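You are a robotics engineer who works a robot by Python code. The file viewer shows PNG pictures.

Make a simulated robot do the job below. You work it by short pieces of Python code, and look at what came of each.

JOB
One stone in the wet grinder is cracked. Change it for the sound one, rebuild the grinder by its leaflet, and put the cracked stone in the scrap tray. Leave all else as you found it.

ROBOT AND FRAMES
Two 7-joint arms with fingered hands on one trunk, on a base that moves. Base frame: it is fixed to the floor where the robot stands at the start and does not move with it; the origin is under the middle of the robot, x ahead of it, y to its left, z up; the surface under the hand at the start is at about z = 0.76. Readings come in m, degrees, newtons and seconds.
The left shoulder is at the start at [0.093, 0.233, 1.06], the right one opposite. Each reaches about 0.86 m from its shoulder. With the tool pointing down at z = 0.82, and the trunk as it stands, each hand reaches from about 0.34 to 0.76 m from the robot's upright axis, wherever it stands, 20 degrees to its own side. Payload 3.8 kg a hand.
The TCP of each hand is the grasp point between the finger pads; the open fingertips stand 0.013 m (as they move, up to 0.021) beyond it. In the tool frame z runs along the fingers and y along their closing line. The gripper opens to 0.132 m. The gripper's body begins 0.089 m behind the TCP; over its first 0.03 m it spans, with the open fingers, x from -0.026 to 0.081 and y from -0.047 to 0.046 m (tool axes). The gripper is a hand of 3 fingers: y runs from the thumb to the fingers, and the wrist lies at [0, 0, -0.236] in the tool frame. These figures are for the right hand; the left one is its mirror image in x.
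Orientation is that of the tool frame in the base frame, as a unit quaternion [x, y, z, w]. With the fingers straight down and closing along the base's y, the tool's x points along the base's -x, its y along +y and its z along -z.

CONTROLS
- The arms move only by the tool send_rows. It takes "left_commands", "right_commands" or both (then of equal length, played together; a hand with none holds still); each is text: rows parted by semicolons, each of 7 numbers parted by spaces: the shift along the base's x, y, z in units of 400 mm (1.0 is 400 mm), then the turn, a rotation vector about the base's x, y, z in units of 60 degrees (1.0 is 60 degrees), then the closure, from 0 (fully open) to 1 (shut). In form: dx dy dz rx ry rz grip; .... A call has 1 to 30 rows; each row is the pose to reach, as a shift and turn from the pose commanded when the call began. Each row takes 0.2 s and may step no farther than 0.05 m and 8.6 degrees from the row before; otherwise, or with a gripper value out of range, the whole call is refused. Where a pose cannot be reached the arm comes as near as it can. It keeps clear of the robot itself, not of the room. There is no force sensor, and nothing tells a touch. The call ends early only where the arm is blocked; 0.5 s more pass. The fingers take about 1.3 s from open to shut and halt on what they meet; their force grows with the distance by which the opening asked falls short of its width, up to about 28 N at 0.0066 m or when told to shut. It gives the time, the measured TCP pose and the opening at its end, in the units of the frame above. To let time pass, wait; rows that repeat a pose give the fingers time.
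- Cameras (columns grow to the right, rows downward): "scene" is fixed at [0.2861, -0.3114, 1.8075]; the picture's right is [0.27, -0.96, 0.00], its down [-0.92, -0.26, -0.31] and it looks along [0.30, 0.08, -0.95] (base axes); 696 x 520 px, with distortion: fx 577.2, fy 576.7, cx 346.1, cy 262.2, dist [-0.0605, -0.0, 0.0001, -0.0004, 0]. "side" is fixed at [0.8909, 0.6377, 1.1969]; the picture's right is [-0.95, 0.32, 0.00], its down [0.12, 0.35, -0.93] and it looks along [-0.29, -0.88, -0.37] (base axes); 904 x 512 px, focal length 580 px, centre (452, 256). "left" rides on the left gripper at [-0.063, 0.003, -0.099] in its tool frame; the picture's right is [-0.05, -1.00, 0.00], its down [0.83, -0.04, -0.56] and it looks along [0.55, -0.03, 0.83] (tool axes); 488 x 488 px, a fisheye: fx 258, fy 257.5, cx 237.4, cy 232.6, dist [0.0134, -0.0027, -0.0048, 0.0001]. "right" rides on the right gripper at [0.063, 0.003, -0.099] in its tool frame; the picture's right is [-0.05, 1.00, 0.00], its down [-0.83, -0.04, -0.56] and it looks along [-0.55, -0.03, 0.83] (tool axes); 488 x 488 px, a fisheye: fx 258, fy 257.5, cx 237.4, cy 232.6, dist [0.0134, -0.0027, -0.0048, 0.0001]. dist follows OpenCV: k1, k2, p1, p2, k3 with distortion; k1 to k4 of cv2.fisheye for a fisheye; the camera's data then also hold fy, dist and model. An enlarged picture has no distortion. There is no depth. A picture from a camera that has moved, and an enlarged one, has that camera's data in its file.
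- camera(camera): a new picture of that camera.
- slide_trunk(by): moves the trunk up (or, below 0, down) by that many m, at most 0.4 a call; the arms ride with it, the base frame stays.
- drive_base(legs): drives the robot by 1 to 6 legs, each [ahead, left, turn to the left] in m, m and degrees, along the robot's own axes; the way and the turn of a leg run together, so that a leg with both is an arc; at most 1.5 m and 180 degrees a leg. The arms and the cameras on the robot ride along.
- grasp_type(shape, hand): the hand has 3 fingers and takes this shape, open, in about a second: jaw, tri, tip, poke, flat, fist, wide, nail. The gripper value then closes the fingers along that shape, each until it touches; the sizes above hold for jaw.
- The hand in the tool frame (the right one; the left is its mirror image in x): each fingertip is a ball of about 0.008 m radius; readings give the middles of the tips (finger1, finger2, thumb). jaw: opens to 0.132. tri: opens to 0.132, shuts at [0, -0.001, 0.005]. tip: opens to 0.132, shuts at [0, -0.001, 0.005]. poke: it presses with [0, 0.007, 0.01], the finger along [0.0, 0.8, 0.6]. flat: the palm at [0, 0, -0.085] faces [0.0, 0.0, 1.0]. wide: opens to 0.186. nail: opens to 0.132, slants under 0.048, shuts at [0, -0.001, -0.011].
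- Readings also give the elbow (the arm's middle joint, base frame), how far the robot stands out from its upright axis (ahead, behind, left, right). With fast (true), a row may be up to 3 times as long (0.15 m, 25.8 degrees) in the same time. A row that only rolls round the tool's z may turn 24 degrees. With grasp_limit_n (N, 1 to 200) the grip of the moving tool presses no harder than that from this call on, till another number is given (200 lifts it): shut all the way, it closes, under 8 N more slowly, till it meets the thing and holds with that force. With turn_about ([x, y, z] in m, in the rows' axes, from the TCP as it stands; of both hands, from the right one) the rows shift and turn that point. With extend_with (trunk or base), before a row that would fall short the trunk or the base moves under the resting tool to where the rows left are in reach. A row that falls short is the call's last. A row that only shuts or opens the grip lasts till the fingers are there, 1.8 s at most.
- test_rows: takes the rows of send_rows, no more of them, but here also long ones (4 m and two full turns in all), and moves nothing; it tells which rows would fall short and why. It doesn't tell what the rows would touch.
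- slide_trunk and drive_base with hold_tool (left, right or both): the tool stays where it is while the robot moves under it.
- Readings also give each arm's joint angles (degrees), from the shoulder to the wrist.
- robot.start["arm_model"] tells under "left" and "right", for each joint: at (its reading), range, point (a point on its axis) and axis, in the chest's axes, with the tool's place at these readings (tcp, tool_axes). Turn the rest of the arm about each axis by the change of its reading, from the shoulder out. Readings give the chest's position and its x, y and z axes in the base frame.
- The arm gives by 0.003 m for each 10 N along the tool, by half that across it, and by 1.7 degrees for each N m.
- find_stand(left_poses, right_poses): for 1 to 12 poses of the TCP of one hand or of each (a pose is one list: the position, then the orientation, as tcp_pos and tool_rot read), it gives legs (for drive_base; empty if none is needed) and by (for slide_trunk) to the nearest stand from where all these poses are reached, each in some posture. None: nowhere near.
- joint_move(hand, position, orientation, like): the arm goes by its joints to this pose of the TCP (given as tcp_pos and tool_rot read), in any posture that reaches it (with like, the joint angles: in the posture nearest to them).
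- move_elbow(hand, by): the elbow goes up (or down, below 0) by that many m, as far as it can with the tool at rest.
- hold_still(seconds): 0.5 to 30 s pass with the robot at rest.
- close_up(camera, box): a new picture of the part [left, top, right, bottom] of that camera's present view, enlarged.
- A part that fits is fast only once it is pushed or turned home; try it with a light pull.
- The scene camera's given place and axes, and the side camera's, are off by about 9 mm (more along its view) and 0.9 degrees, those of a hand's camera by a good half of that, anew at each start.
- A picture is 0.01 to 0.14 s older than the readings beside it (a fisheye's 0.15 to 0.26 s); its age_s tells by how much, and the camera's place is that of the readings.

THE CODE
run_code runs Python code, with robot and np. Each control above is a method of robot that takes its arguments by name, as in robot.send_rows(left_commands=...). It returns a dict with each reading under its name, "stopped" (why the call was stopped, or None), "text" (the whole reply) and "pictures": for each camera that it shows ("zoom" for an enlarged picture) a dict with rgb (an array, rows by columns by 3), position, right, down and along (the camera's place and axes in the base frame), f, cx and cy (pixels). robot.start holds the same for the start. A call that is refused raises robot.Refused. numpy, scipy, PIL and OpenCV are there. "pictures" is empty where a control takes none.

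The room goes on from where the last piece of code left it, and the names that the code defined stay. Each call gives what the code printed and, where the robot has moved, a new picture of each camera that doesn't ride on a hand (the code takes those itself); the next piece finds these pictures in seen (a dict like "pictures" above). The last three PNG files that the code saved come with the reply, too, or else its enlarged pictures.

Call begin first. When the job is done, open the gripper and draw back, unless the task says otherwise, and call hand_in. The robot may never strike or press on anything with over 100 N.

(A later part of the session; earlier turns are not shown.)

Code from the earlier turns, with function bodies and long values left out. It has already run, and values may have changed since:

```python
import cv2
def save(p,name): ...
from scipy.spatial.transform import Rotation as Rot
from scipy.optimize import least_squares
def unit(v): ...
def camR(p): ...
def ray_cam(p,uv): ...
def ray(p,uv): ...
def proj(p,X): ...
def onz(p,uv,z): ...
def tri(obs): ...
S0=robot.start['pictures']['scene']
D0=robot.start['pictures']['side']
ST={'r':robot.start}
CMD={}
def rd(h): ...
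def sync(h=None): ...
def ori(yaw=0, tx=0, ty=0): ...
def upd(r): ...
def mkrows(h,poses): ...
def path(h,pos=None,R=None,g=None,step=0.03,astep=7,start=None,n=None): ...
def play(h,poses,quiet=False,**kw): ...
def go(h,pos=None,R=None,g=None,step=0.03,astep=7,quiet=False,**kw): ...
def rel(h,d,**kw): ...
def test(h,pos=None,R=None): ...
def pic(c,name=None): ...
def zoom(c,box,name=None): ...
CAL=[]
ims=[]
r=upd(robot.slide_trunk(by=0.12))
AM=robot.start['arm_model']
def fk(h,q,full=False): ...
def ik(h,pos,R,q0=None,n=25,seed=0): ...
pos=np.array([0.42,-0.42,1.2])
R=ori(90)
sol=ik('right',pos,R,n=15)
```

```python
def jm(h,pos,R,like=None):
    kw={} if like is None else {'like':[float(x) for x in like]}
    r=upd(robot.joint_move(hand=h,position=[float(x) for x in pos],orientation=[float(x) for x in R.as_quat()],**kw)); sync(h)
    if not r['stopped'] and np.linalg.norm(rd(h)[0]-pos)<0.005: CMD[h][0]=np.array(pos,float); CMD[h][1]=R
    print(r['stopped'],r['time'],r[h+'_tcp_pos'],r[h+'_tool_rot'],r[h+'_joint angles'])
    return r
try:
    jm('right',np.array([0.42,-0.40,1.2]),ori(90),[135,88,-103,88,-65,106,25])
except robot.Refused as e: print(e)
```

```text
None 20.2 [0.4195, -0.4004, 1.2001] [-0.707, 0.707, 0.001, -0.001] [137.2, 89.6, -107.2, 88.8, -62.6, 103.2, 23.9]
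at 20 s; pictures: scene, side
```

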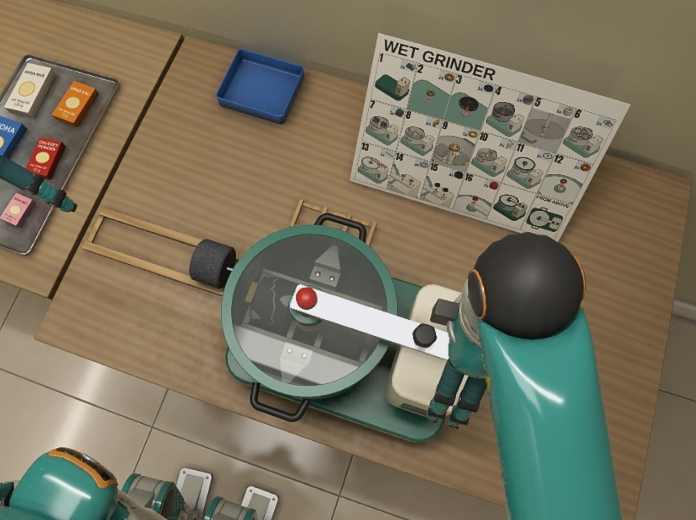

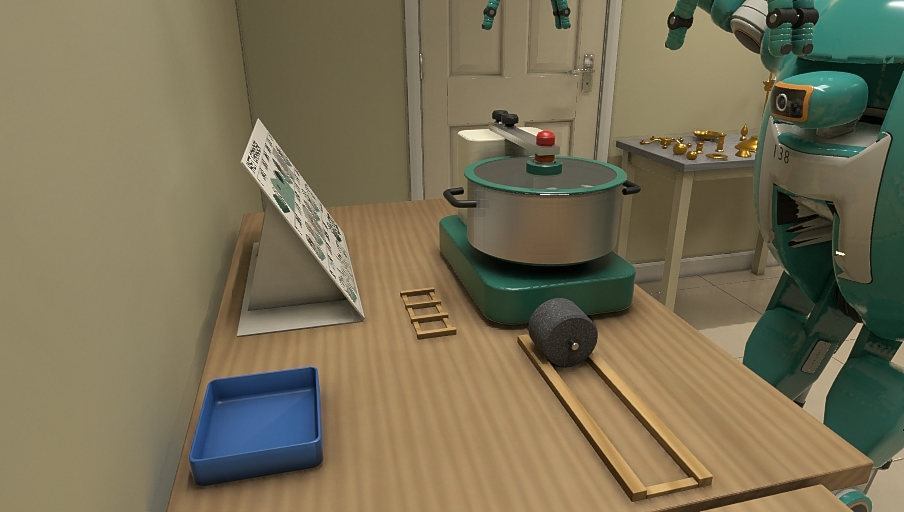

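```python
def look(c,X,half,name=None,base=None):
    b=base or pic(c); u,v=proj(b,X); H,W=b['rgb'].shape[:2]
    hx=half*W/max(W,H); hy=half*H/max(W,H)
    u=np.clip(u,hx,W-hx); v=np.clip(v,hy,H-hy)
    return zoom(c,[u-hx,v-hy,u+hx,v+hy],name)
LEAF=np.array([0.85,-0.39,0.88]); CAP=np.array([0.4607,-0.204,1.03])
CR=[]
def calshot(h,L):
    b=pic(h); d={'raw':b}
    for k,X,half in (('leaf',LEAF,85),('cap',CAP,45)):
        u,v=proj(b,X)
        if np.hypot(u-244,v-244)<250 and 20<u<468 and 20<v<468: d[k]=look(h,X,half,base=b)
    L.append(d); return b
ims=[]
for pos,R in [([0.44,-0.30,1.12],ori(90)),([0.46,-0.2,1.09],ori(90)),([0.45,-0.16,1.16],ori(130)),([0.44,-0.20,1.10],ori(175)),([0.47,-0.22,1.10],ori(45)),([0.47,-0.2,1.08],ori(0)),([0.48,-0.28,1.16],ori(0)),([0.50,-0.18,1.12],ori(-15))]:
    try: go('right',pos,R)
    except RuntimeError as e: print(e)
    ims.append(calshot('right',CR)['rgb']); print(ST['r']['right_joint angles'],list(CR[-1]))
save(np.vstack([np.hstack(ims[:4]),np.hstack(ims[4:8])]),'a.png')
save(np.hstack([CR[5]['leaf']['rgb'],CR[5]['cap']['rgb'],CR[1]['cap']['rgb']]),'b.png')
print({k:v for k,v in CR[5]['leaf'].items() if k!='rgb'})
```

```text
right t=21.7 pos [ 0.4389 -0.3012  1.1213] err mm [-1.1 -1.2  1.3] deg [-0.1  0.1  0. ] w 0.1316
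[133.4, 81.2, -110.5, 100.6, -60.8, 87.0, 38.4] ['raw', 'cap']
right t=23.0 pos [ 0.4597 -0.199   1.0889] err mm [-0.3  1.  -1.1] deg [0.1 0.2 0. ] w 0.1316
[131.1, 66.5, -109.3, 99.4, -58.6, 79.0, 49.1] ['raw', 'cap']
right t=25.2 pos [ 0.4495 -0.1608  1.1606] err mm [-0.5 -0.8  0.6] deg [-0.1  0.   0.1] w 0.1316
[131.1, 62.4, -98.6, 93.6, -56.0, 89.5, 13.1] ['raw', 'cap']
right t=27.2 pos [ 0.4396 -0.1994  1.1011] err mm [-0.4  0.6  1.1] deg [-0.1  0.  -0.2] w 0.1316
[125.2, 70.6, -96.3, 104.2, -62.8, 85.8, -29.7] ['raw', 'cap']
right t=31.5 pos [ 0.4704 -0.2209  1.1009] err mm [ 0.4 -0.9  0.9] deg [0.1 0.1 0.2] w 0.1316
[133.6, 67.3, -113.2, 96.1, -56.6, 79.6, 89.0] ['raw', 'leaf', 'cap']
right t=33.5 pos [ 0.4713 -0.2005  1.0803] err mm [ 1.3 -0.5  0.3] deg [0.  0.2 0.2] w 0.1316
[135.6, 62.4, -120.0, 96.8, -53.6, 72.9, 134.2] ['raw', 'leaf', 'cap']
right t=34.7 pos [ 0.4813 -0.2805  1.1624] err mm [ 1.3 -0.5  2.4] deg [0.1 0.2 0.3] w 0.1316
[139.8, 69.6, -120.0, 85.9, -52.1, 86.8, 121.0] ['raw', 'leaf', 'cap']
right t=36.7 pos [ 0.4995 -0.1778  1.1193] err mm [-0.5  2.2 -0.7] deg [-0.2  0.   0.3] w 0.1316
[138.4, 55.6, -121.0, 85.5, -47.5, 77.4, 144.5] ['raw', 'leaf', 'cap']
{'position': array([ 0.4087, -0.1962,  1.1783]), 'right': array([ 0.0492,  0.9988, -0.0014]), 'down': array([ 0.831 , -0.0401,  0.5547]), 'along': array([ 0.554 , -0.0285, -0.832 ]), 'f': 487.9, 'cx': 471.7, 'cy': -27.6, 'age_s': 0.182, 'tcp': (array([ 0.4713, -0.2005,  1.0803]), Rotation.from_matrix(array([[-1.   , -0.004, -0.004],
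                            [-0.004,  1.   , -0.   ],
                            [ 0.004,  0.   , -1.   ]]))), 'hand': 'right', 'cam': 'right'}
at 37 s; pictures: scene, side, a.png, b.png
```

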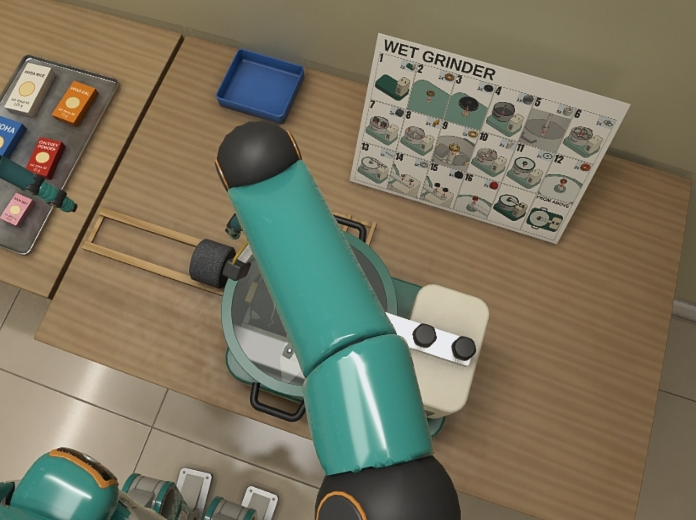

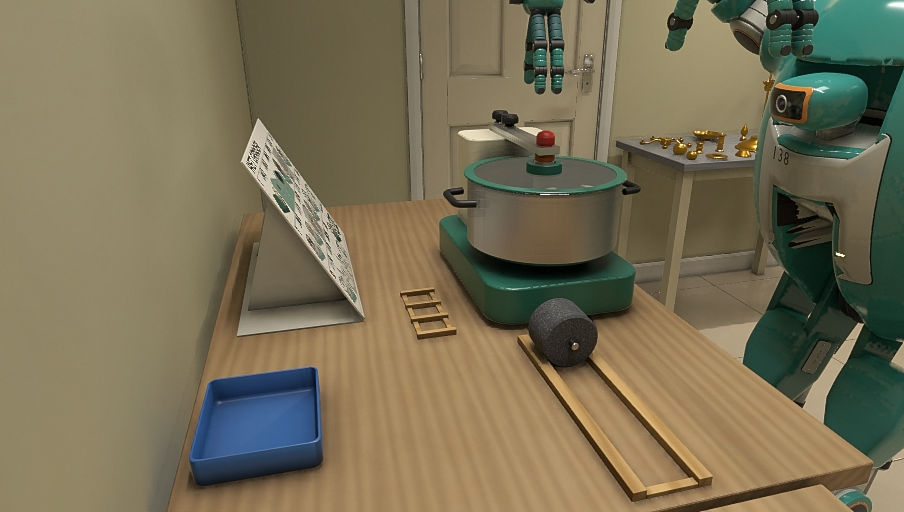

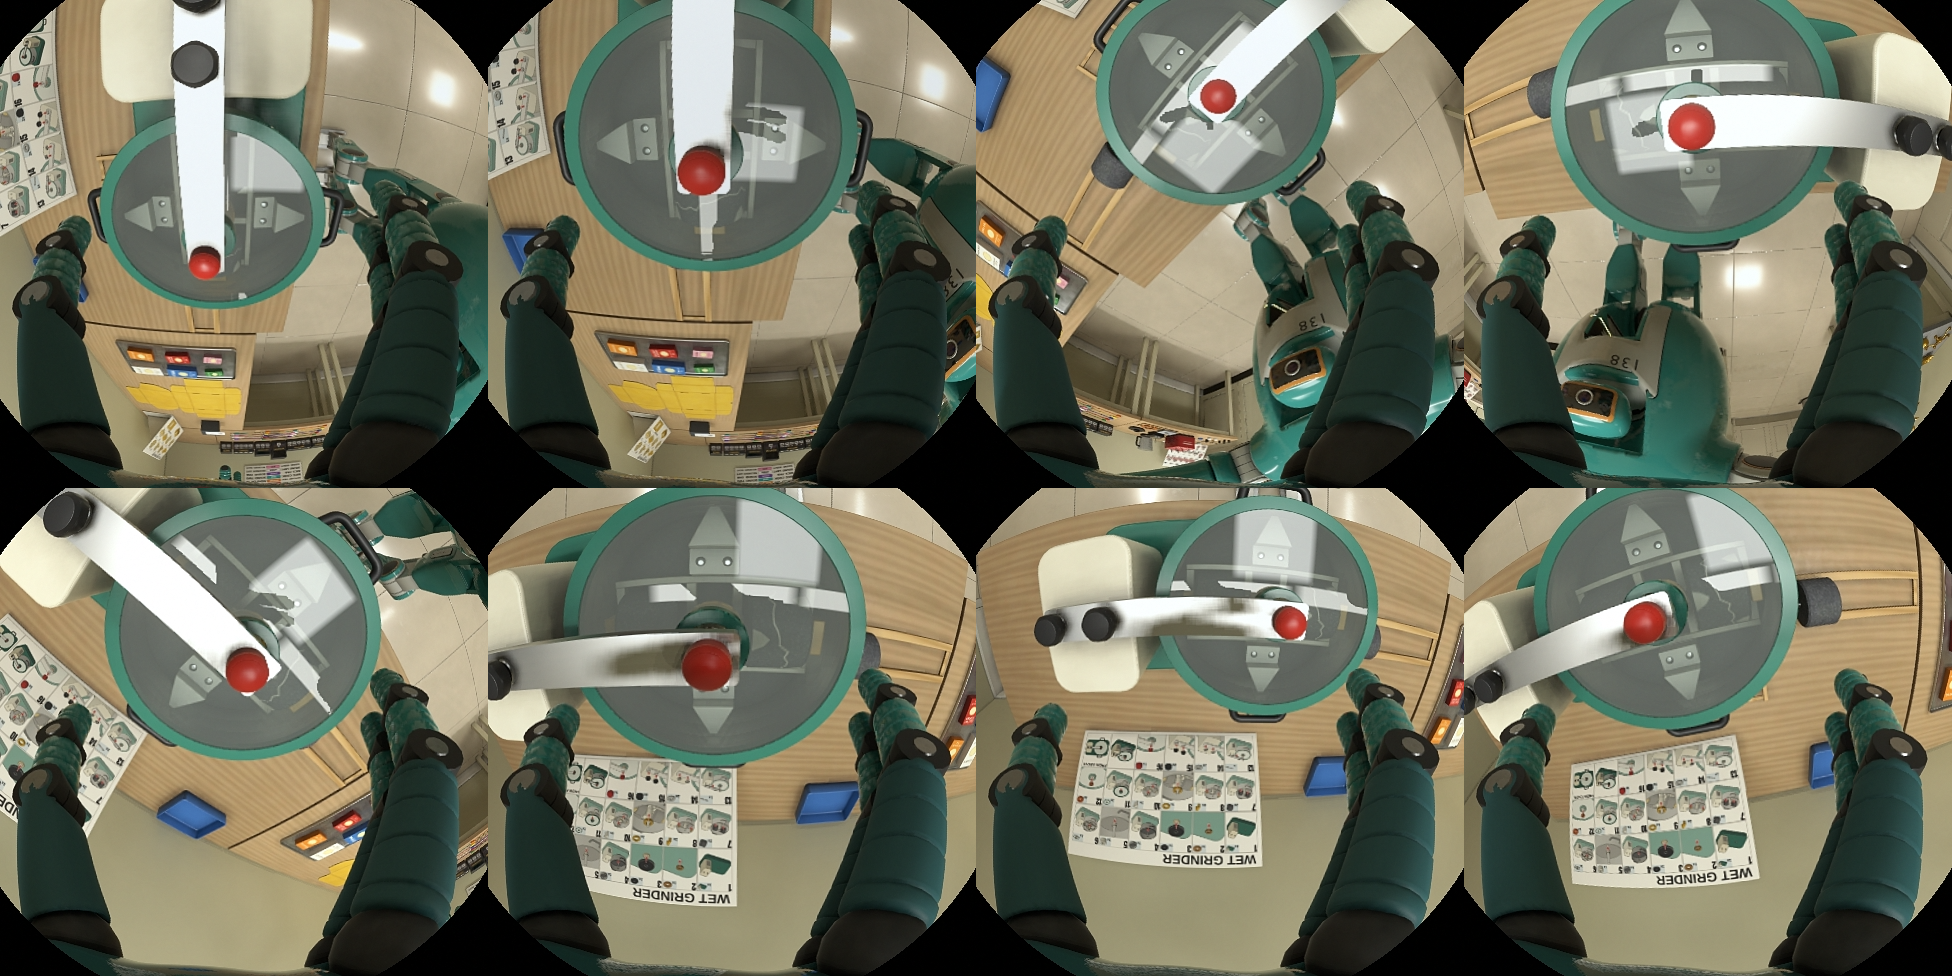

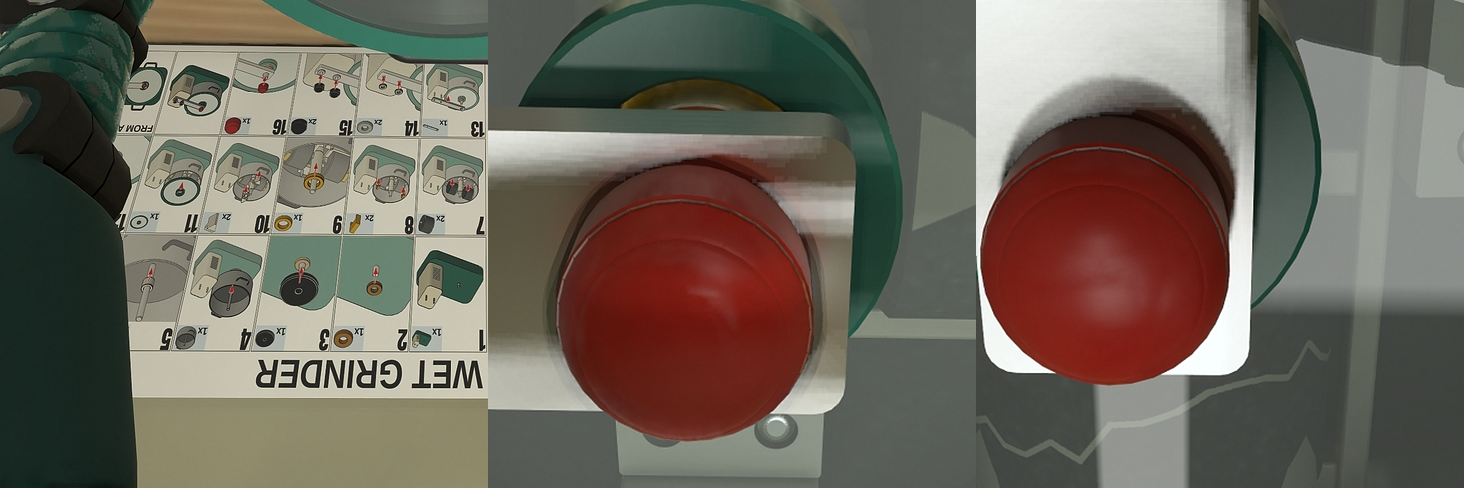

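```python
for pos,R in [([0.47,-0.22,1.13],ori(20,0,25)),([0.45,-0.25,1.13],ori(60,20,15)),([0.43,-0.24,1.13],ori(90,-20,10)),([0.43,-0.25,1.13],ori(100,25,0)),([0.45,-0.24,1.12],ori(90,0,-15)),([0.45,-0.24,1.12],ori(90,0,25))]:
    try: go('right',pos,R)
    except RuntimeError as e: print(e)
    calshot('right',CR); print(ST['r']['right_joint angles'],list(CR[-1]))
go('right',[0.44,-0.42,1.12],ori(90))
from scipy.ndimage import map_coordinates, gaussian_filter
CORR={'left':np.zeros(6),'right':np.zeros(6),'scene':np.zeros(6),'side':np.zeros(6)}
S0['cam']='scene'; D0['cam']='side'
def cor(p,c=None):
    c=CORR[p['cam']] if c is None else c
    R=camR(p); U,_,Vt=np.linalg.svd(R); R=U@Vt
    q=dict(p); q['position']=np.array(p['position'])+R@c[:3]; R2=R@Rot.from_rotvec(c[3:]).as_matrix()
    q['right'],q['down'],q['along']=R2.T; return q
def circ(c,r,n=90):
    a=np.linspace(0,2*np.pi,n,endpoint=False); return np.array(c)+r*np.c_[np.cos(a),np.sin(a),0*a]
def edges(F,uv,rng,sign,thr,closed=True):
    t=np.roll(uv,-1,0)-np.roll(uv,1,0); nrm=np.c_[t[:,1],-t[:,0]]; nrm/=np.linalg.norm(nrm,axis=1,keepdims=True)
    if closed and ((uv-uv.mean(0))*nrm).sum()<0: nrm=-nrm
    s=np.arange(-rng,rng+.01,0.25); P=uv[:,None]+nrm[:,None]*s[None,:,None]
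    V=map_coordinates(F,[P[...,1],P[...,0]],order=1,mode='constant',cval=np.nan)
    G=np.gradient(V,0.25,axis=1); G=np.abs(G) if sign==0 else G*sign
    out=[]
    for i in range(len(uv)):
        g=G[i]
        if np.isnan(g).any(): continue
        j=g.argmax()
        if g[j]<thr or j<4 or j>len(s)-5: continue
        w=np.maximum(g[j-4:j+5]-0.5*g[j],0); out.append(uv[i]+nrm[i]*(s[j-4:j+5]*w).sum()/w.sum())
    return np.array(out).reshape(-1,2)
def green(p): a=p['rgb'].astype(float); return gaussian_filter(a[...,1]-a[...,0],0.7)
def cres(p,pts,c,r):
    X=onz(p,pts,c[2]); d=np.linalg.norm(X-p['position'],axis=1)
    v=X[:,:2]-c[:2]; n=np.linalg.norm(v,axis=1); Y=np.c_[c[:2]+v/n[:,None]*r,np.full(len(X),c[2])]
    tan=np.c_[-v[:,1],v[:,0],0*n]/n[:,None]
    a=proj(p,Y); b=proj(p,Y+tan*1e-4); t=b-a; t/=np.linalg.norm(t,axis=1,keepdims=True)
    e=pts-a; return e[:,0]*t[:,1]-e[:,1]*t[:,0]
print(tri([(CR[1]['raw'],(91,135)),(CR[1]['raw'],(91,135))]) if 0 else '')
for z in (0.96,0.97,0.98):
    print(z,onz(CR[1]['raw'],np.array([(91,135),(357,135),(222,259)]),z),onz(CR[0]['raw'],np.array([(115,210),(313,210),(215,301)]),z))
```

```text
right t=39.0 pos [ 0.4706 -0.219   1.1292] err mm [ 0.6  1.  -0.8] deg [ 0.1 -0.2  0.1] w 0.1316
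[128.6, 48.9, -115.4, 66.2, -44.5, 107.1, 102.1] ['raw', 'leaf', 'cap']
right t=40.6 pos [ 0.4502 -0.2501  1.1289] err mm [ 0.2 -0.1 -1.1] deg [0.3 0.  0.1] w 0.1316
[125.2, 58.7, -108.2, 72.7, -46.6, 108.4, 63.2] ['raw', 'cap']
right t=42.6 pos [ 0.4288 -0.2403  1.1294] err mm [-1.2 -0.3 -0.6] deg [0.2 0.1 0.2] w 0.1316
[135.8, 79.0, -102.7, 122.5, -80.4, 82.6, 66.1] ['raw', 'leaf', 'cap']
right t=44.6 pos [ 0.428  -0.2499  1.1288] err mm [-2.   0.1 -1.2] deg [-0. -0. -0.] w 0.1316
[126.2, 62.2, -105.6, 79.9, -47.7, 108.3, 28.3] ['raw', 'cap']
right t=46.0 pos [ 0.4499 -0.2396  1.1188] err mm [-0.1  0.4 -1.2] deg [ 0.2 -0.1 -0. ] w 0.1316
[125.9, 81.5, -100.9, 99.7, -52.3, 79.7, 38.7] ['raw', 'cap']
right t=47.6 pos [ 0.4508 -0.2396  1.1195] err mm [ 0.8  0.4 -0.5] deg [-0.   0.2 -0. ] w 0.1316
[134.7, 59.4, -109.0, 99.4, -69.1, 97.9, 55.9] ['raw', 'cap']
right t=49.4 pos [ 0.4415 -0.4197  1.1193] err mm [ 1.5  0.3 -0.7] deg [0.2 0.2 0.1] w 0.1316

0.96 [[ 0.5984 -0.2302  0.96  ]
 [ 0.3474 -0.2135  0.96  ]
 [ 0.4835 -0.0752  0.96  ]] [[ 0.5914 -0.2327  0.96  ]
 [ 0.3532 -0.2187  0.96  ]
 [ 0.4835 -0.0691  0.96  ]]
0.97 [[ 0.5921 -0.2316  0.97  ]
 [ 0.3523 -0.2156  0.97  ]
 [ 0.4823 -0.0834  0.97  ]] [[ 0.5853 -0.2378  0.97  ]
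 [ 0.3563 -0.2243  0.97  ]
 [ 0.4817 -0.0805  0.97  ]]
0.98 [[ 0.5859 -0.233   0.98  ]
 [ 0.3571 -0.2177  0.98  ]
 [ 0.4812 -0.0916  0.98  ]] [[ 0.5793 -0.2428  0.98  ]
 [ 0.3595 -0.2299  0.98  ]
 [ 0.4798 -0.0918  0.98  ]]
at 49 s; pictures: scene, side, 093_zoom.png, 096_zoom.png, 099_zoom.png
```

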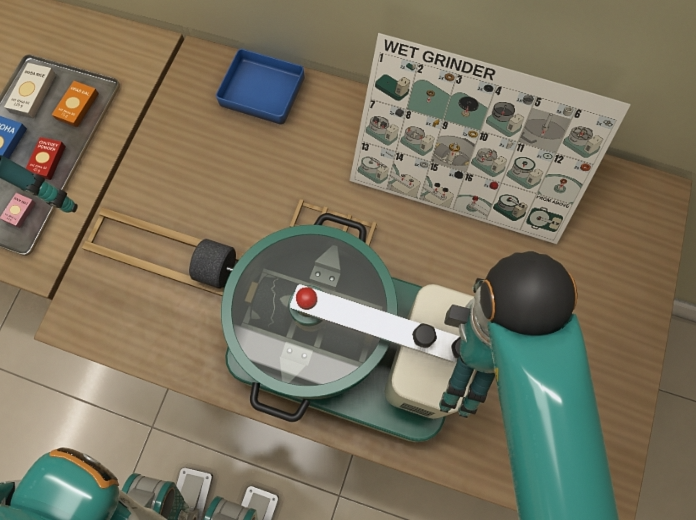

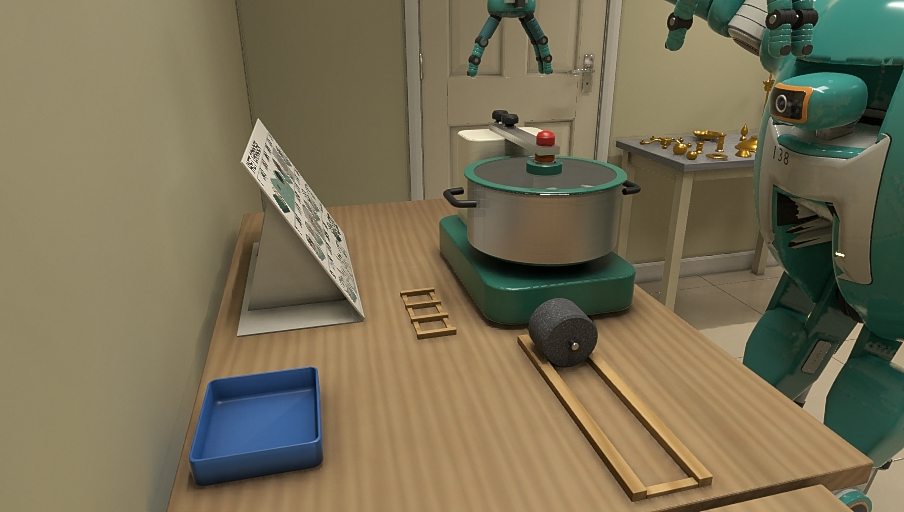

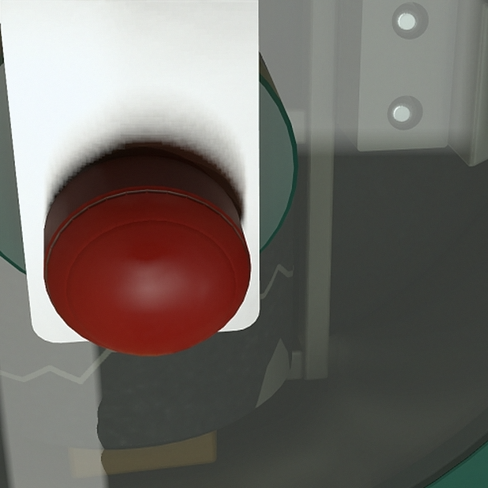

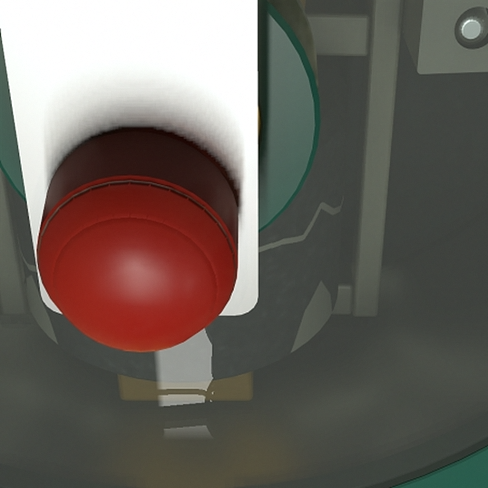

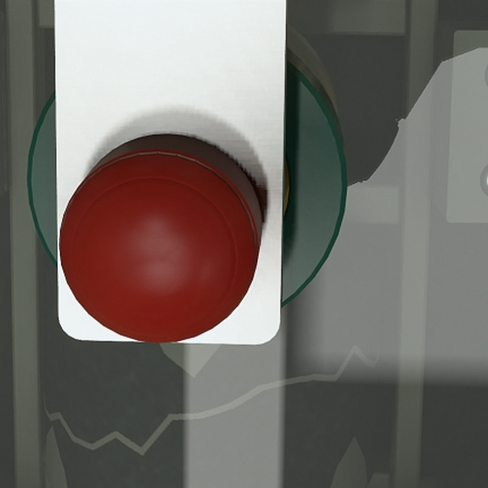

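```python
views=[d['raw'] for d in CR]+[p for p in CAL if p['cam']=='right']
x=np.r_[0.467,-0.204,0.98,0.113,np.zeros(6)]
for it,rng in enumerate((12,7,4,3)):
    obs=[]
    for p in views:
        q=cor(p,x[4:]); uv=proj(q,circ(x[:3],x[3],120)); e=edges(green(p),uv,rng,1,7)
        obs.append(e)
    def f(x): return np.concatenate([cres(cor(p,x[4:]),e,x[:3],x[3]) for p,e in zip(views,obs) if len(e)>5]+[x[4:7]/0.005,x[7:]/0.01])
    o=least_squares(f,x,loss='cauchy',f_scale=0.7 if it>1 else 2,x_scale=1e-3); x=o.x
    print(it,x[:4],x[4:7]*1000,np.degrees(x[7:]),np.median(np.abs(o.fun)),[len(e) for e in obs])
print([round(float(np.median(np.abs(cres(cor(p,x[4:]),e,x[:3],x[3])))),2) for p,e in zip(views,obs)])
xr=x.copy()
# per-view horizontal shift
for p,e in zip(views,obs):
    o=least_squares(lambda c:cres(cor(p,x[4:]),e,x[:3]+c,x[3]),np.zeros(3),loss='cauchy',f_scale=.5,x_scale=1e-3); print((o.x*1000).round(1),round(np.median(np.abs(o.fun)),2),end=' | ')
```

```text
0 [ 0.4683 -0.2033  0.9738  0.1151] [5.4397 1.3939 8.1349] [0.6033 0.3546 0.1812] 0.7346271639329611 [108, 110, 93, 80, 110, 107, 110, 101, 112, 99, 101, 77, 86, 109, 50, 99, 111, 111, 49, 69, 93]
1 [ 0.4684 -0.2033  0.9735  0.1151] [5.0895 1.1937 8.4984] [0.5859 0.4153 0.2153] 0.7162936302424344 [108, 110, 92, 93, 111, 107, 110, 101, 111, 100, 100, 96, 108, 105, 55, 95, 111, 111, 50, 69, 93]
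2 [ 0.4683 -0.2033  0.9725  0.1149] [ 4.5329  1.195  10.0392] [0.7263 0.5204 0.2105] 0.608006345522324 [108, 110, 94, 93, 111, 110, 110, 104, 111, 101, 100, 96, 51, 52, 55, 94, 111, 111, 50, 68, 93]
3 [ 0.4683 -0.2033  0.9725  0.1149] [ 4.5748  1.1813 10.0954] [0.7251 0.5118 0.2078] 0.5638989077566463 [108, 106, 94, 93, 111, 107, 103, 104, 111, 99, 102, 96, 35, 27, 55, 94, 110, 111, 49, 66, 93]
[0.99, 0.47, 0.48, 0.34, 0.59, 0.73, 1.08, 0.34, 0.5, 1.03, 0.69, 0.22, 1.04, 0.99, 0.82, 0.61, 0.3, 0.75, 0.49, 1.2, 0.92]
[-1.3 -0.4 -1.5] 0.12 | [-0.1  1.5 -1. ] 0.11 | [-0.3 -1.4  1.7] 0.1 | [ 0.5  0.1 -0.1] 0.1 | [-0.7  0.5 -0.7] 0.13 | [ 1.1 -0.9 -0.5] 0.11 | [ 1.1 -2.   0.3] 0.12 | [-0.1 -0.7 -0.2] 0.1 | [0.7 0.5 0.8] 0.08 | [-1.1 -0.8 -1.5] 0.1 | [0.8 0.2 1.4] 0.17 | [ 0.2  0.  -0.3] 0.11 | [4.8 2.9 0.1] 0.14 | [-1.  -6.2 -2.6] 0.09 | [ 1.  -1.7  0.1] 0.17 | [-0.   1.1  1.2] 0.2 | [-0.2  0.5  0.1] 0.12 | [-0.7  0.1  1.4] 0.12 | [-0.8 -1.   0.7] 0.1 | [-0.9 -2.4 -1.2] 0.23 | [-0.5  1.2  1.3] 0.14 |
at 49 s; pictures: none, as the robot has not moved
```

```python
def hold(s=0.5): return upd(robot.hold_still(seconds=s))
def vshift(p):
    q=cor(p,xr[4:]); c=xr[:3].copy()
    for rng in (12,4):
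        e=edges(green(p),proj(q,circ(c,xr[3],120)),rng,1,7)
        c=least_squares(lambda c:cres(q,e,c,xr[3]),c,loss='cauchy',f_scale=.5,x_scale=1e-3).x
    return ((c-xr[:3])*1000).round(1)
for pos,R in [([0.45,-0.24,1.12],ori(90,0,-15)),([0.45,-0.24,1.12],ori(90,0,25)),([0.45,-0.24,1.12],ori(90))]:
    go('right',pos,R)
    for k in range(3):
        p=pic('right'); print(vshift(p),p['position'],p['along'],p['age_s'],rd('right')[0],ST['r']['time']); hold(0.6)
```

```text
right t=51.3 pos [ 0.4498 -0.24    1.12  ] err mm [-0.2  0.   0. ] deg [-0.3  0.1  0.2] w 0.1316
[-1.3  1.2 -0.1] [ 0.4453 -0.3251  1.1977] [ 0.0264  0.747  -0.6643] 0.174 [ 0.4498 -0.24    1.12  ] 51.3
[-0.2 -1.2  0.1] [ 0.4455 -0.3268  1.1982] [ 0.0295  0.7483 -0.6627] 0.175 [ 0.4492 -0.2407  1.1207] 51.9
[-0.  -0.9 -0.1] [ 0.4456 -0.3268  1.1982] [ 0.0295  0.7481 -0.6629] 0.176 [ 0.4493 -0.2408  1.1206] 52.5
right t=54.7 pos [ 0.4505 -0.2398  1.1205] err mm [0.5 0.2 0.5] deg [-0.1 -0.   0.3] w 0.1316
[ 1.2 -3.1 -1.1] [ 0.4473 -0.2551  1.2358] [ 0.0296  0.1481 -0.9886] 0.179 [ 0.4505 -0.2398  1.1205] 54.7
[-0.3 -0.3 -0.6] [ 0.4462 -0.2546  1.2357] [ 0.0278  0.1513 -0.9881] 0.18 [ 0.4504 -0.24    1.1203] 55.3
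[-0.2 -0.1 -0.6] [ 0.4462 -0.2546  1.2357] [ 0.0277  0.1516 -0.988 ] 0.181 [ 0.4503 -0.24    1.1203] 55.9
right t=57.7 pos [ 0.451  -0.241   1.1198] err mm [ 1.  -1.  -0.2] deg [-0.1 -0.1  0.2] w 0.1316
[-0.6  1.3 -0.1] [ 0.4461 -0.3025  1.2179] [ 0.0292  0.5519 -0.8334] 0.183 [ 0.451  -0.241   1.1198] 57.7
[-1.   0.  -0.6] [ 0.4463 -0.3021  1.218 ] [ 0.0289  0.5503 -0.8345] 0.184 [ 0.4512 -0.2409  1.1197] 58.3
[ 0.1 -0.8 -0.4] [ 0.4467 -0.3031  1.218 ] [ 0.0306  0.5513 -0.8338] 0.185 [ 0.4512 -0.2408  1.1197] 58.9
at 59 s; pictures: scene, side
```

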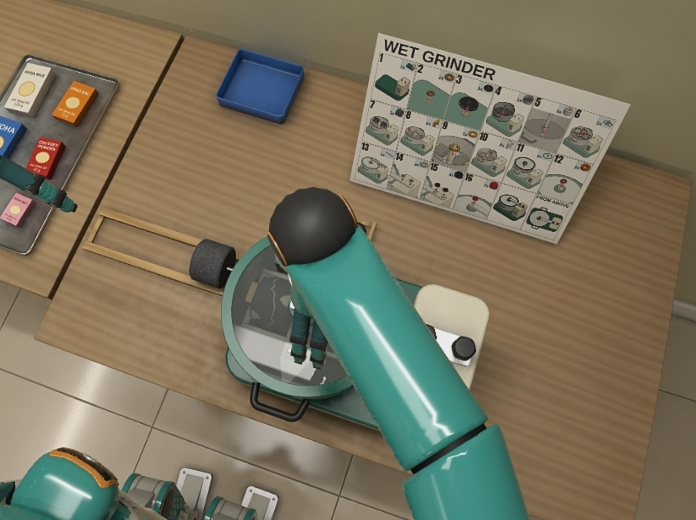

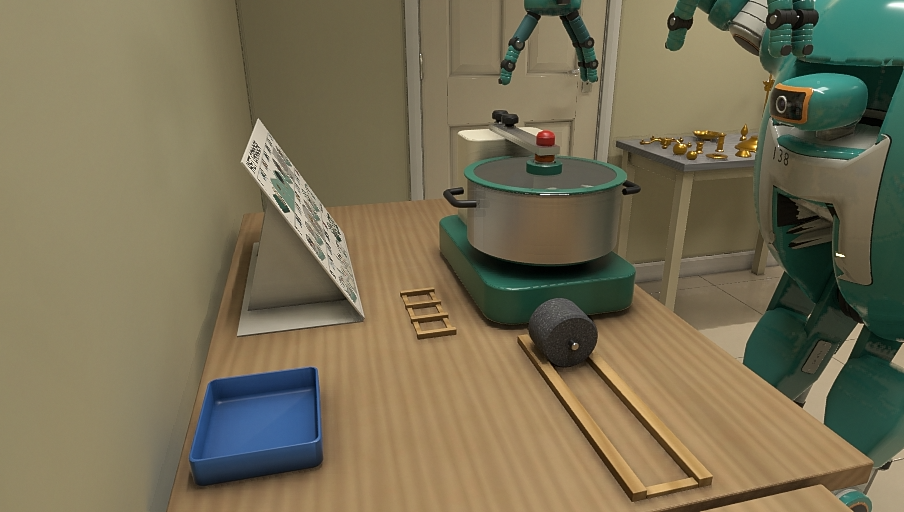

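```python
VR=[]
for pos,R in [([0.44,-0.30,1.12],ori(90)),([0.46,-0.2,1.08],ori(90)),([0.45,-0.16,1.16],ori(130)),([0.44,-0.20,1.09],ori(175)),([0.46,-0.20,1.10],ori(175,0,20)),([0.46,-0.20,1.10],ori(140,-20,0)),([0.45,-0.24,1.10],ori(90,0,25)),([0.45,-0.24,1.10],ori(90,0,-20)),([0.43,-0.25,1.13],ori(100,25,0)),([0.43,-0.24,1.13],ori(90,-20,10)),([0.47,-0.22,1.09],ori(45)),([0.47,-0.2,1.08],ori(0)),([0.48,-0.28,1.16],ori(0)),([0.50,-0.18,1.12],ori(-15)),([0.47,-0.22,1.13],ori(20,0,25)),([0.45,-0.25,1.13],ori(60,20,15))]:
    try: go('right',pos,R,quiet=True)
    except RuntimeError as e: print(e)
    hold(0.8); calshot('right',VR)
go('right',[0.44,-0.50,1.12],ori(90))
def fitring(views,x,free_ring=True):
    x=x.copy()
    for it,rng in enumerate((14,7,4,3)):
        obs=[edges(green(p),proj(cor(p,x[4:]),circ(x[:3],x[3],120)),rng,1,7) for p in views]
        x0=x.copy()
        def f(x): return np.concatenate([cres(cor(p,x[4:]),e,x[:3],x[3])*0.2 for p,e in zip(views,obs) if len(e)>5]+[x[4:7]/0.005*0.1,x[7:]/0.01*0.1,(x[:4]-x0[:4])*(0 if free_ring else 1e5)])
        o=least_squares(f,x,loss='soft_l1',f_scale=0.15,x_scale=1e-3); x=o.x
    print(x[:4],x[4:7]*1000,np.degrees(x[7:]),np.median(np.abs(o.fun))*5)
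    for p,e in zip(views,obs):
        o=least_squares(lambda c:cres(cor(p,x[4:]),e,x[:3]+c,x[3]),np.zeros(3),loss='cauchy',f_scale=.5,x_scale=1e-3); print((o.x*1000).round(1),end=' | ')
    return x
xr=fitring([d['raw'] for d in VR],xr); CORR['right']=xr[4:].copy()
save(np.zeros((8,8,3),np.uint8),'a.png')
```

```text
right t=102.7 pos [ 0.4397 -0.5018  1.1203] err mm [-0.3 -1.8  0.3] deg [-0.2  0.2 -0.1] w 0.1316
[ 0.4678 -0.2035  0.9708  0.1154] [ 4.3224 -1.209   9.7925] [ 0.3974  0.6924 -0.1822] 0.36816060675418566
[ 0.3 -0.1 -0.4] | [-0.4 -0.6  0.3] | [ 0.3  0.8 -0.4] | [-0.2 -0.   0.4] | [-0.1 -1.2 -0.1] | [0.4 0.3 1. ] | [-0.3 -0.2  0.8] | [-1.   0.  -0.7] | [ 0.2  1.3 -0.1] | [0.5 0.3 0.2] | [ 0.6  0.9 -0.7] | [ 0.  -0.2 -0.7] | [-0.5  0.3  0.2] | [-0.2  0.1 -0.6] | [0.3 0.1 0.5] | [ 0.4 -0.9 -0.3] |
at 103 s; pictures: scene, side, a.png
```

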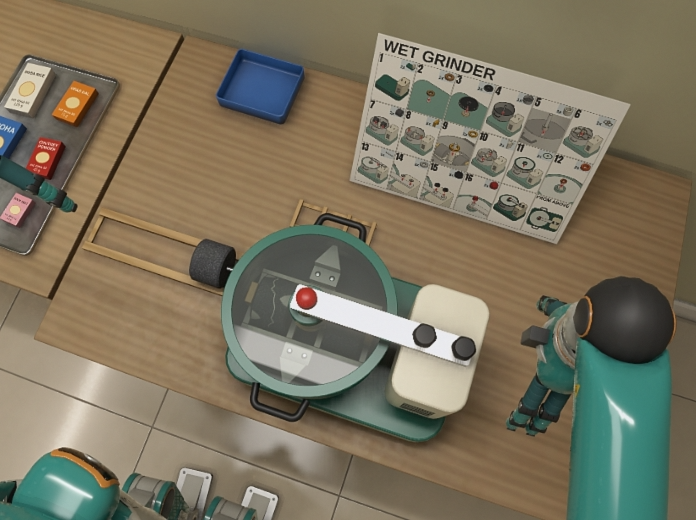

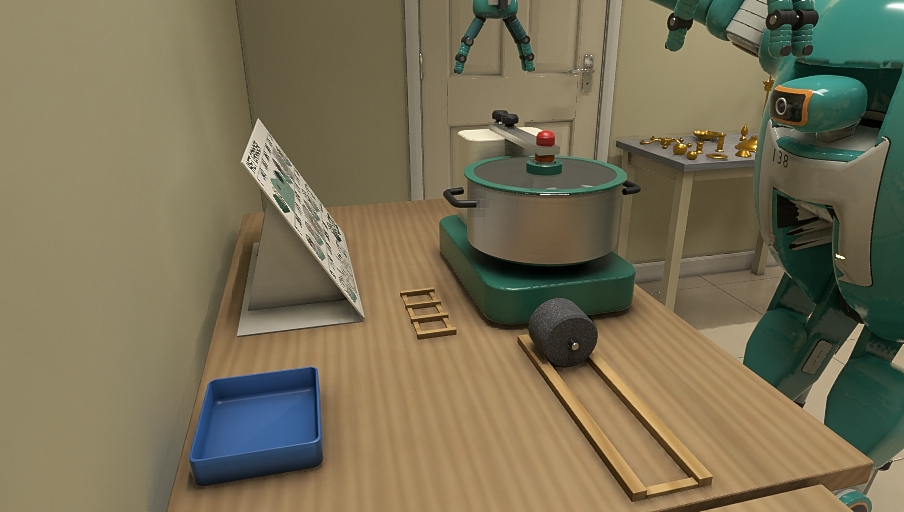

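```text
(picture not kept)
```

```python
def draw(p,curves,name=None,scale=1,col=(255,255,0),pts=()):
    q=cor(p); im=p['rgb'].copy()
    if scale!=1: im=cv2.resize(im,None,fx=scale,fy=scale,interpolation=cv2.INTER_CUBIC)
    for C in curves:
        uv=(proj(q,C)+0.5)*scale-0.5
        for u,v in uv:
            if 0<=u<im.shape[1]-1 and 0<=v<im.shape[0]-1: im[int(round(v)),int(round(u))]=col
    for X in pts:
        u,v=(proj(q,X)+0.5)*scale-0.5; cv2.drawMarker(im,(int(round(u)),int(round(v))),(255,0,255),cv2.MARKER_CROSS,9,1)
    if name: save(im,name)
    return im
def sph(p,c,r,n=60):
    o=cor(p)['position']; d=unit(c-o); a=unit(np.cross(d,[0.3,0.5,0.8])); b=np.cross(d,a); t=np.linspace(0,2*np.pi,n)
    return c+r*(np.outer(np.cos(t),a)+np.outer(np.sin(t),b))
def tips(h):
    P,R=rd(h); return P+R.apply(np.array(ST['r'][h+'_fingertips']))
go('right',g=0.8); hold(1.0)
print(ST['r']['right_fingertips'],ST['r']['right_gripper_width'])
b=pic('right'); T=tips('right')
z=look('right',T.mean(0),90,base=b)
draw(z,[sph(z,t,0.008) for t in T],'a.png',2)
z=look('right',[0.45,-0.405,1.03],60,'b.png',base=b)
z=look('side',[0.45,-0.405,1.02],60,'c.png')
```

```text
right t=105.1 pos [ 0.4396 -0.5016  1.1203] err mm [-0.4 -1.6  0.3] deg [-0.2  0.2 -0.2] w 0.0235
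[[0.012, 0.0213, 0.006], [-0.0119, 0.0219, 0.0047], [-0.0002, -0.0219, 0.004]] 0.0256
at 106 s; pictures: scene, side, a.png, b.png, c.png
```

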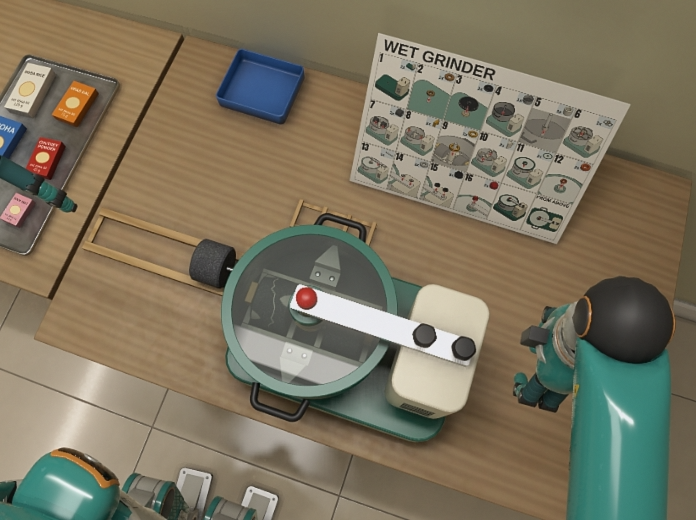

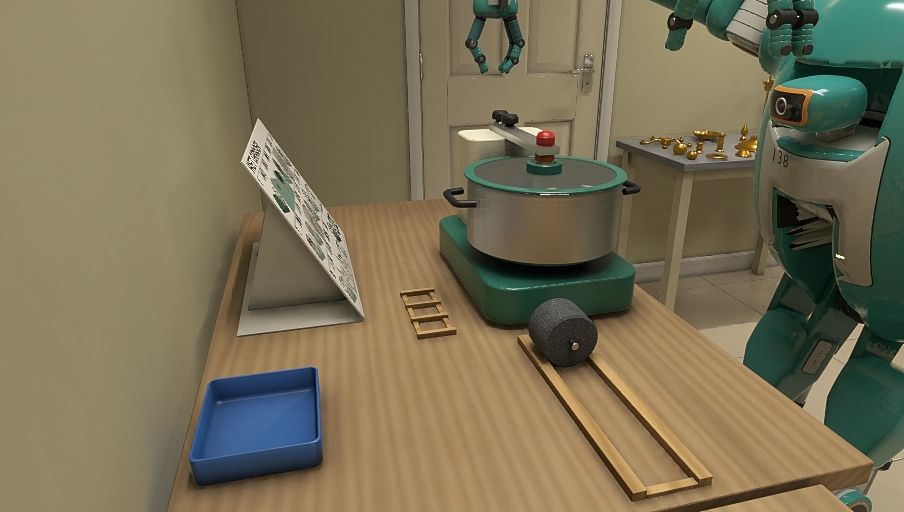

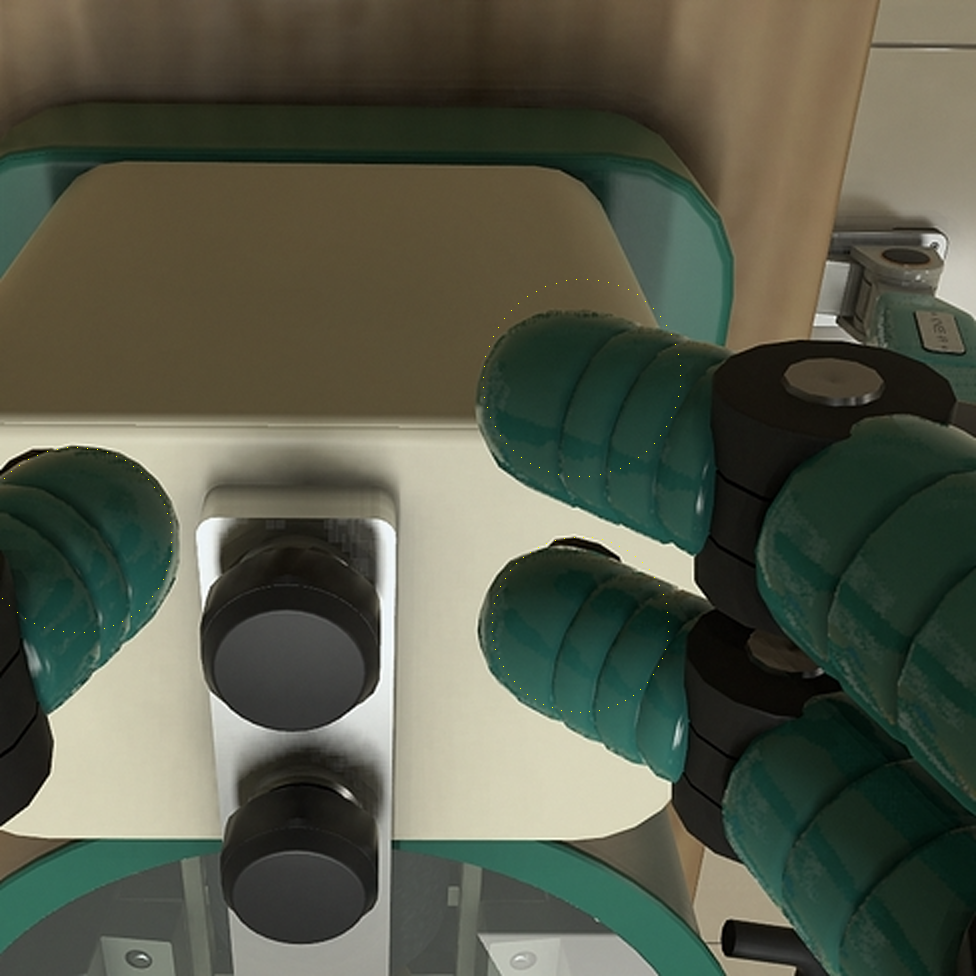

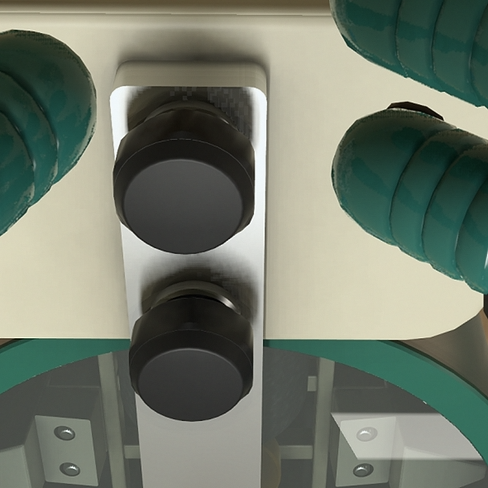

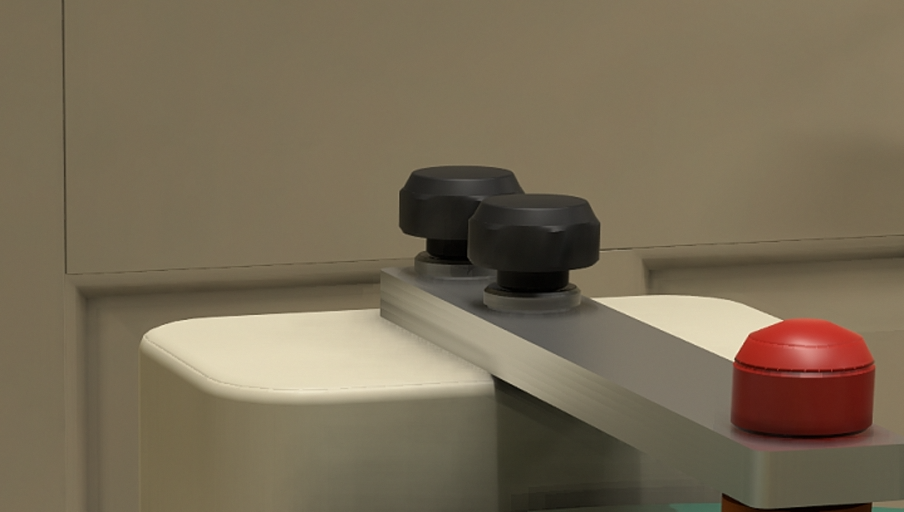

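```python
go('right',g=0.0,quiet=True)
KN=np.array([0.452,-0.405,1.025]); VK=[]
for pos,R in [([0.45,-0.44,1.08],ori(90)),([0.45,-0.35,1.08],ori(90)),([0.45,-0.405,1.08],ori(5)),([0.45,-0.405,1.08],ori(175)),([0.49,-0.405,1.10],ori(175))]:
    go('right',pos,R,quiet=True); hold(0.8); b=pic('right'); VK.append((b,look('right',KN,85,base=b)))
save(np.vstack([np.hstack([v[1]['rgb'] for v in VK[:3]]),np.hstack([v[1]['rgb'] for v in VK[3:]]+[VK[4][0]['rgb']])]),'a.png')
```

```text
at 124 s; pictures: scene, side, a.png
```

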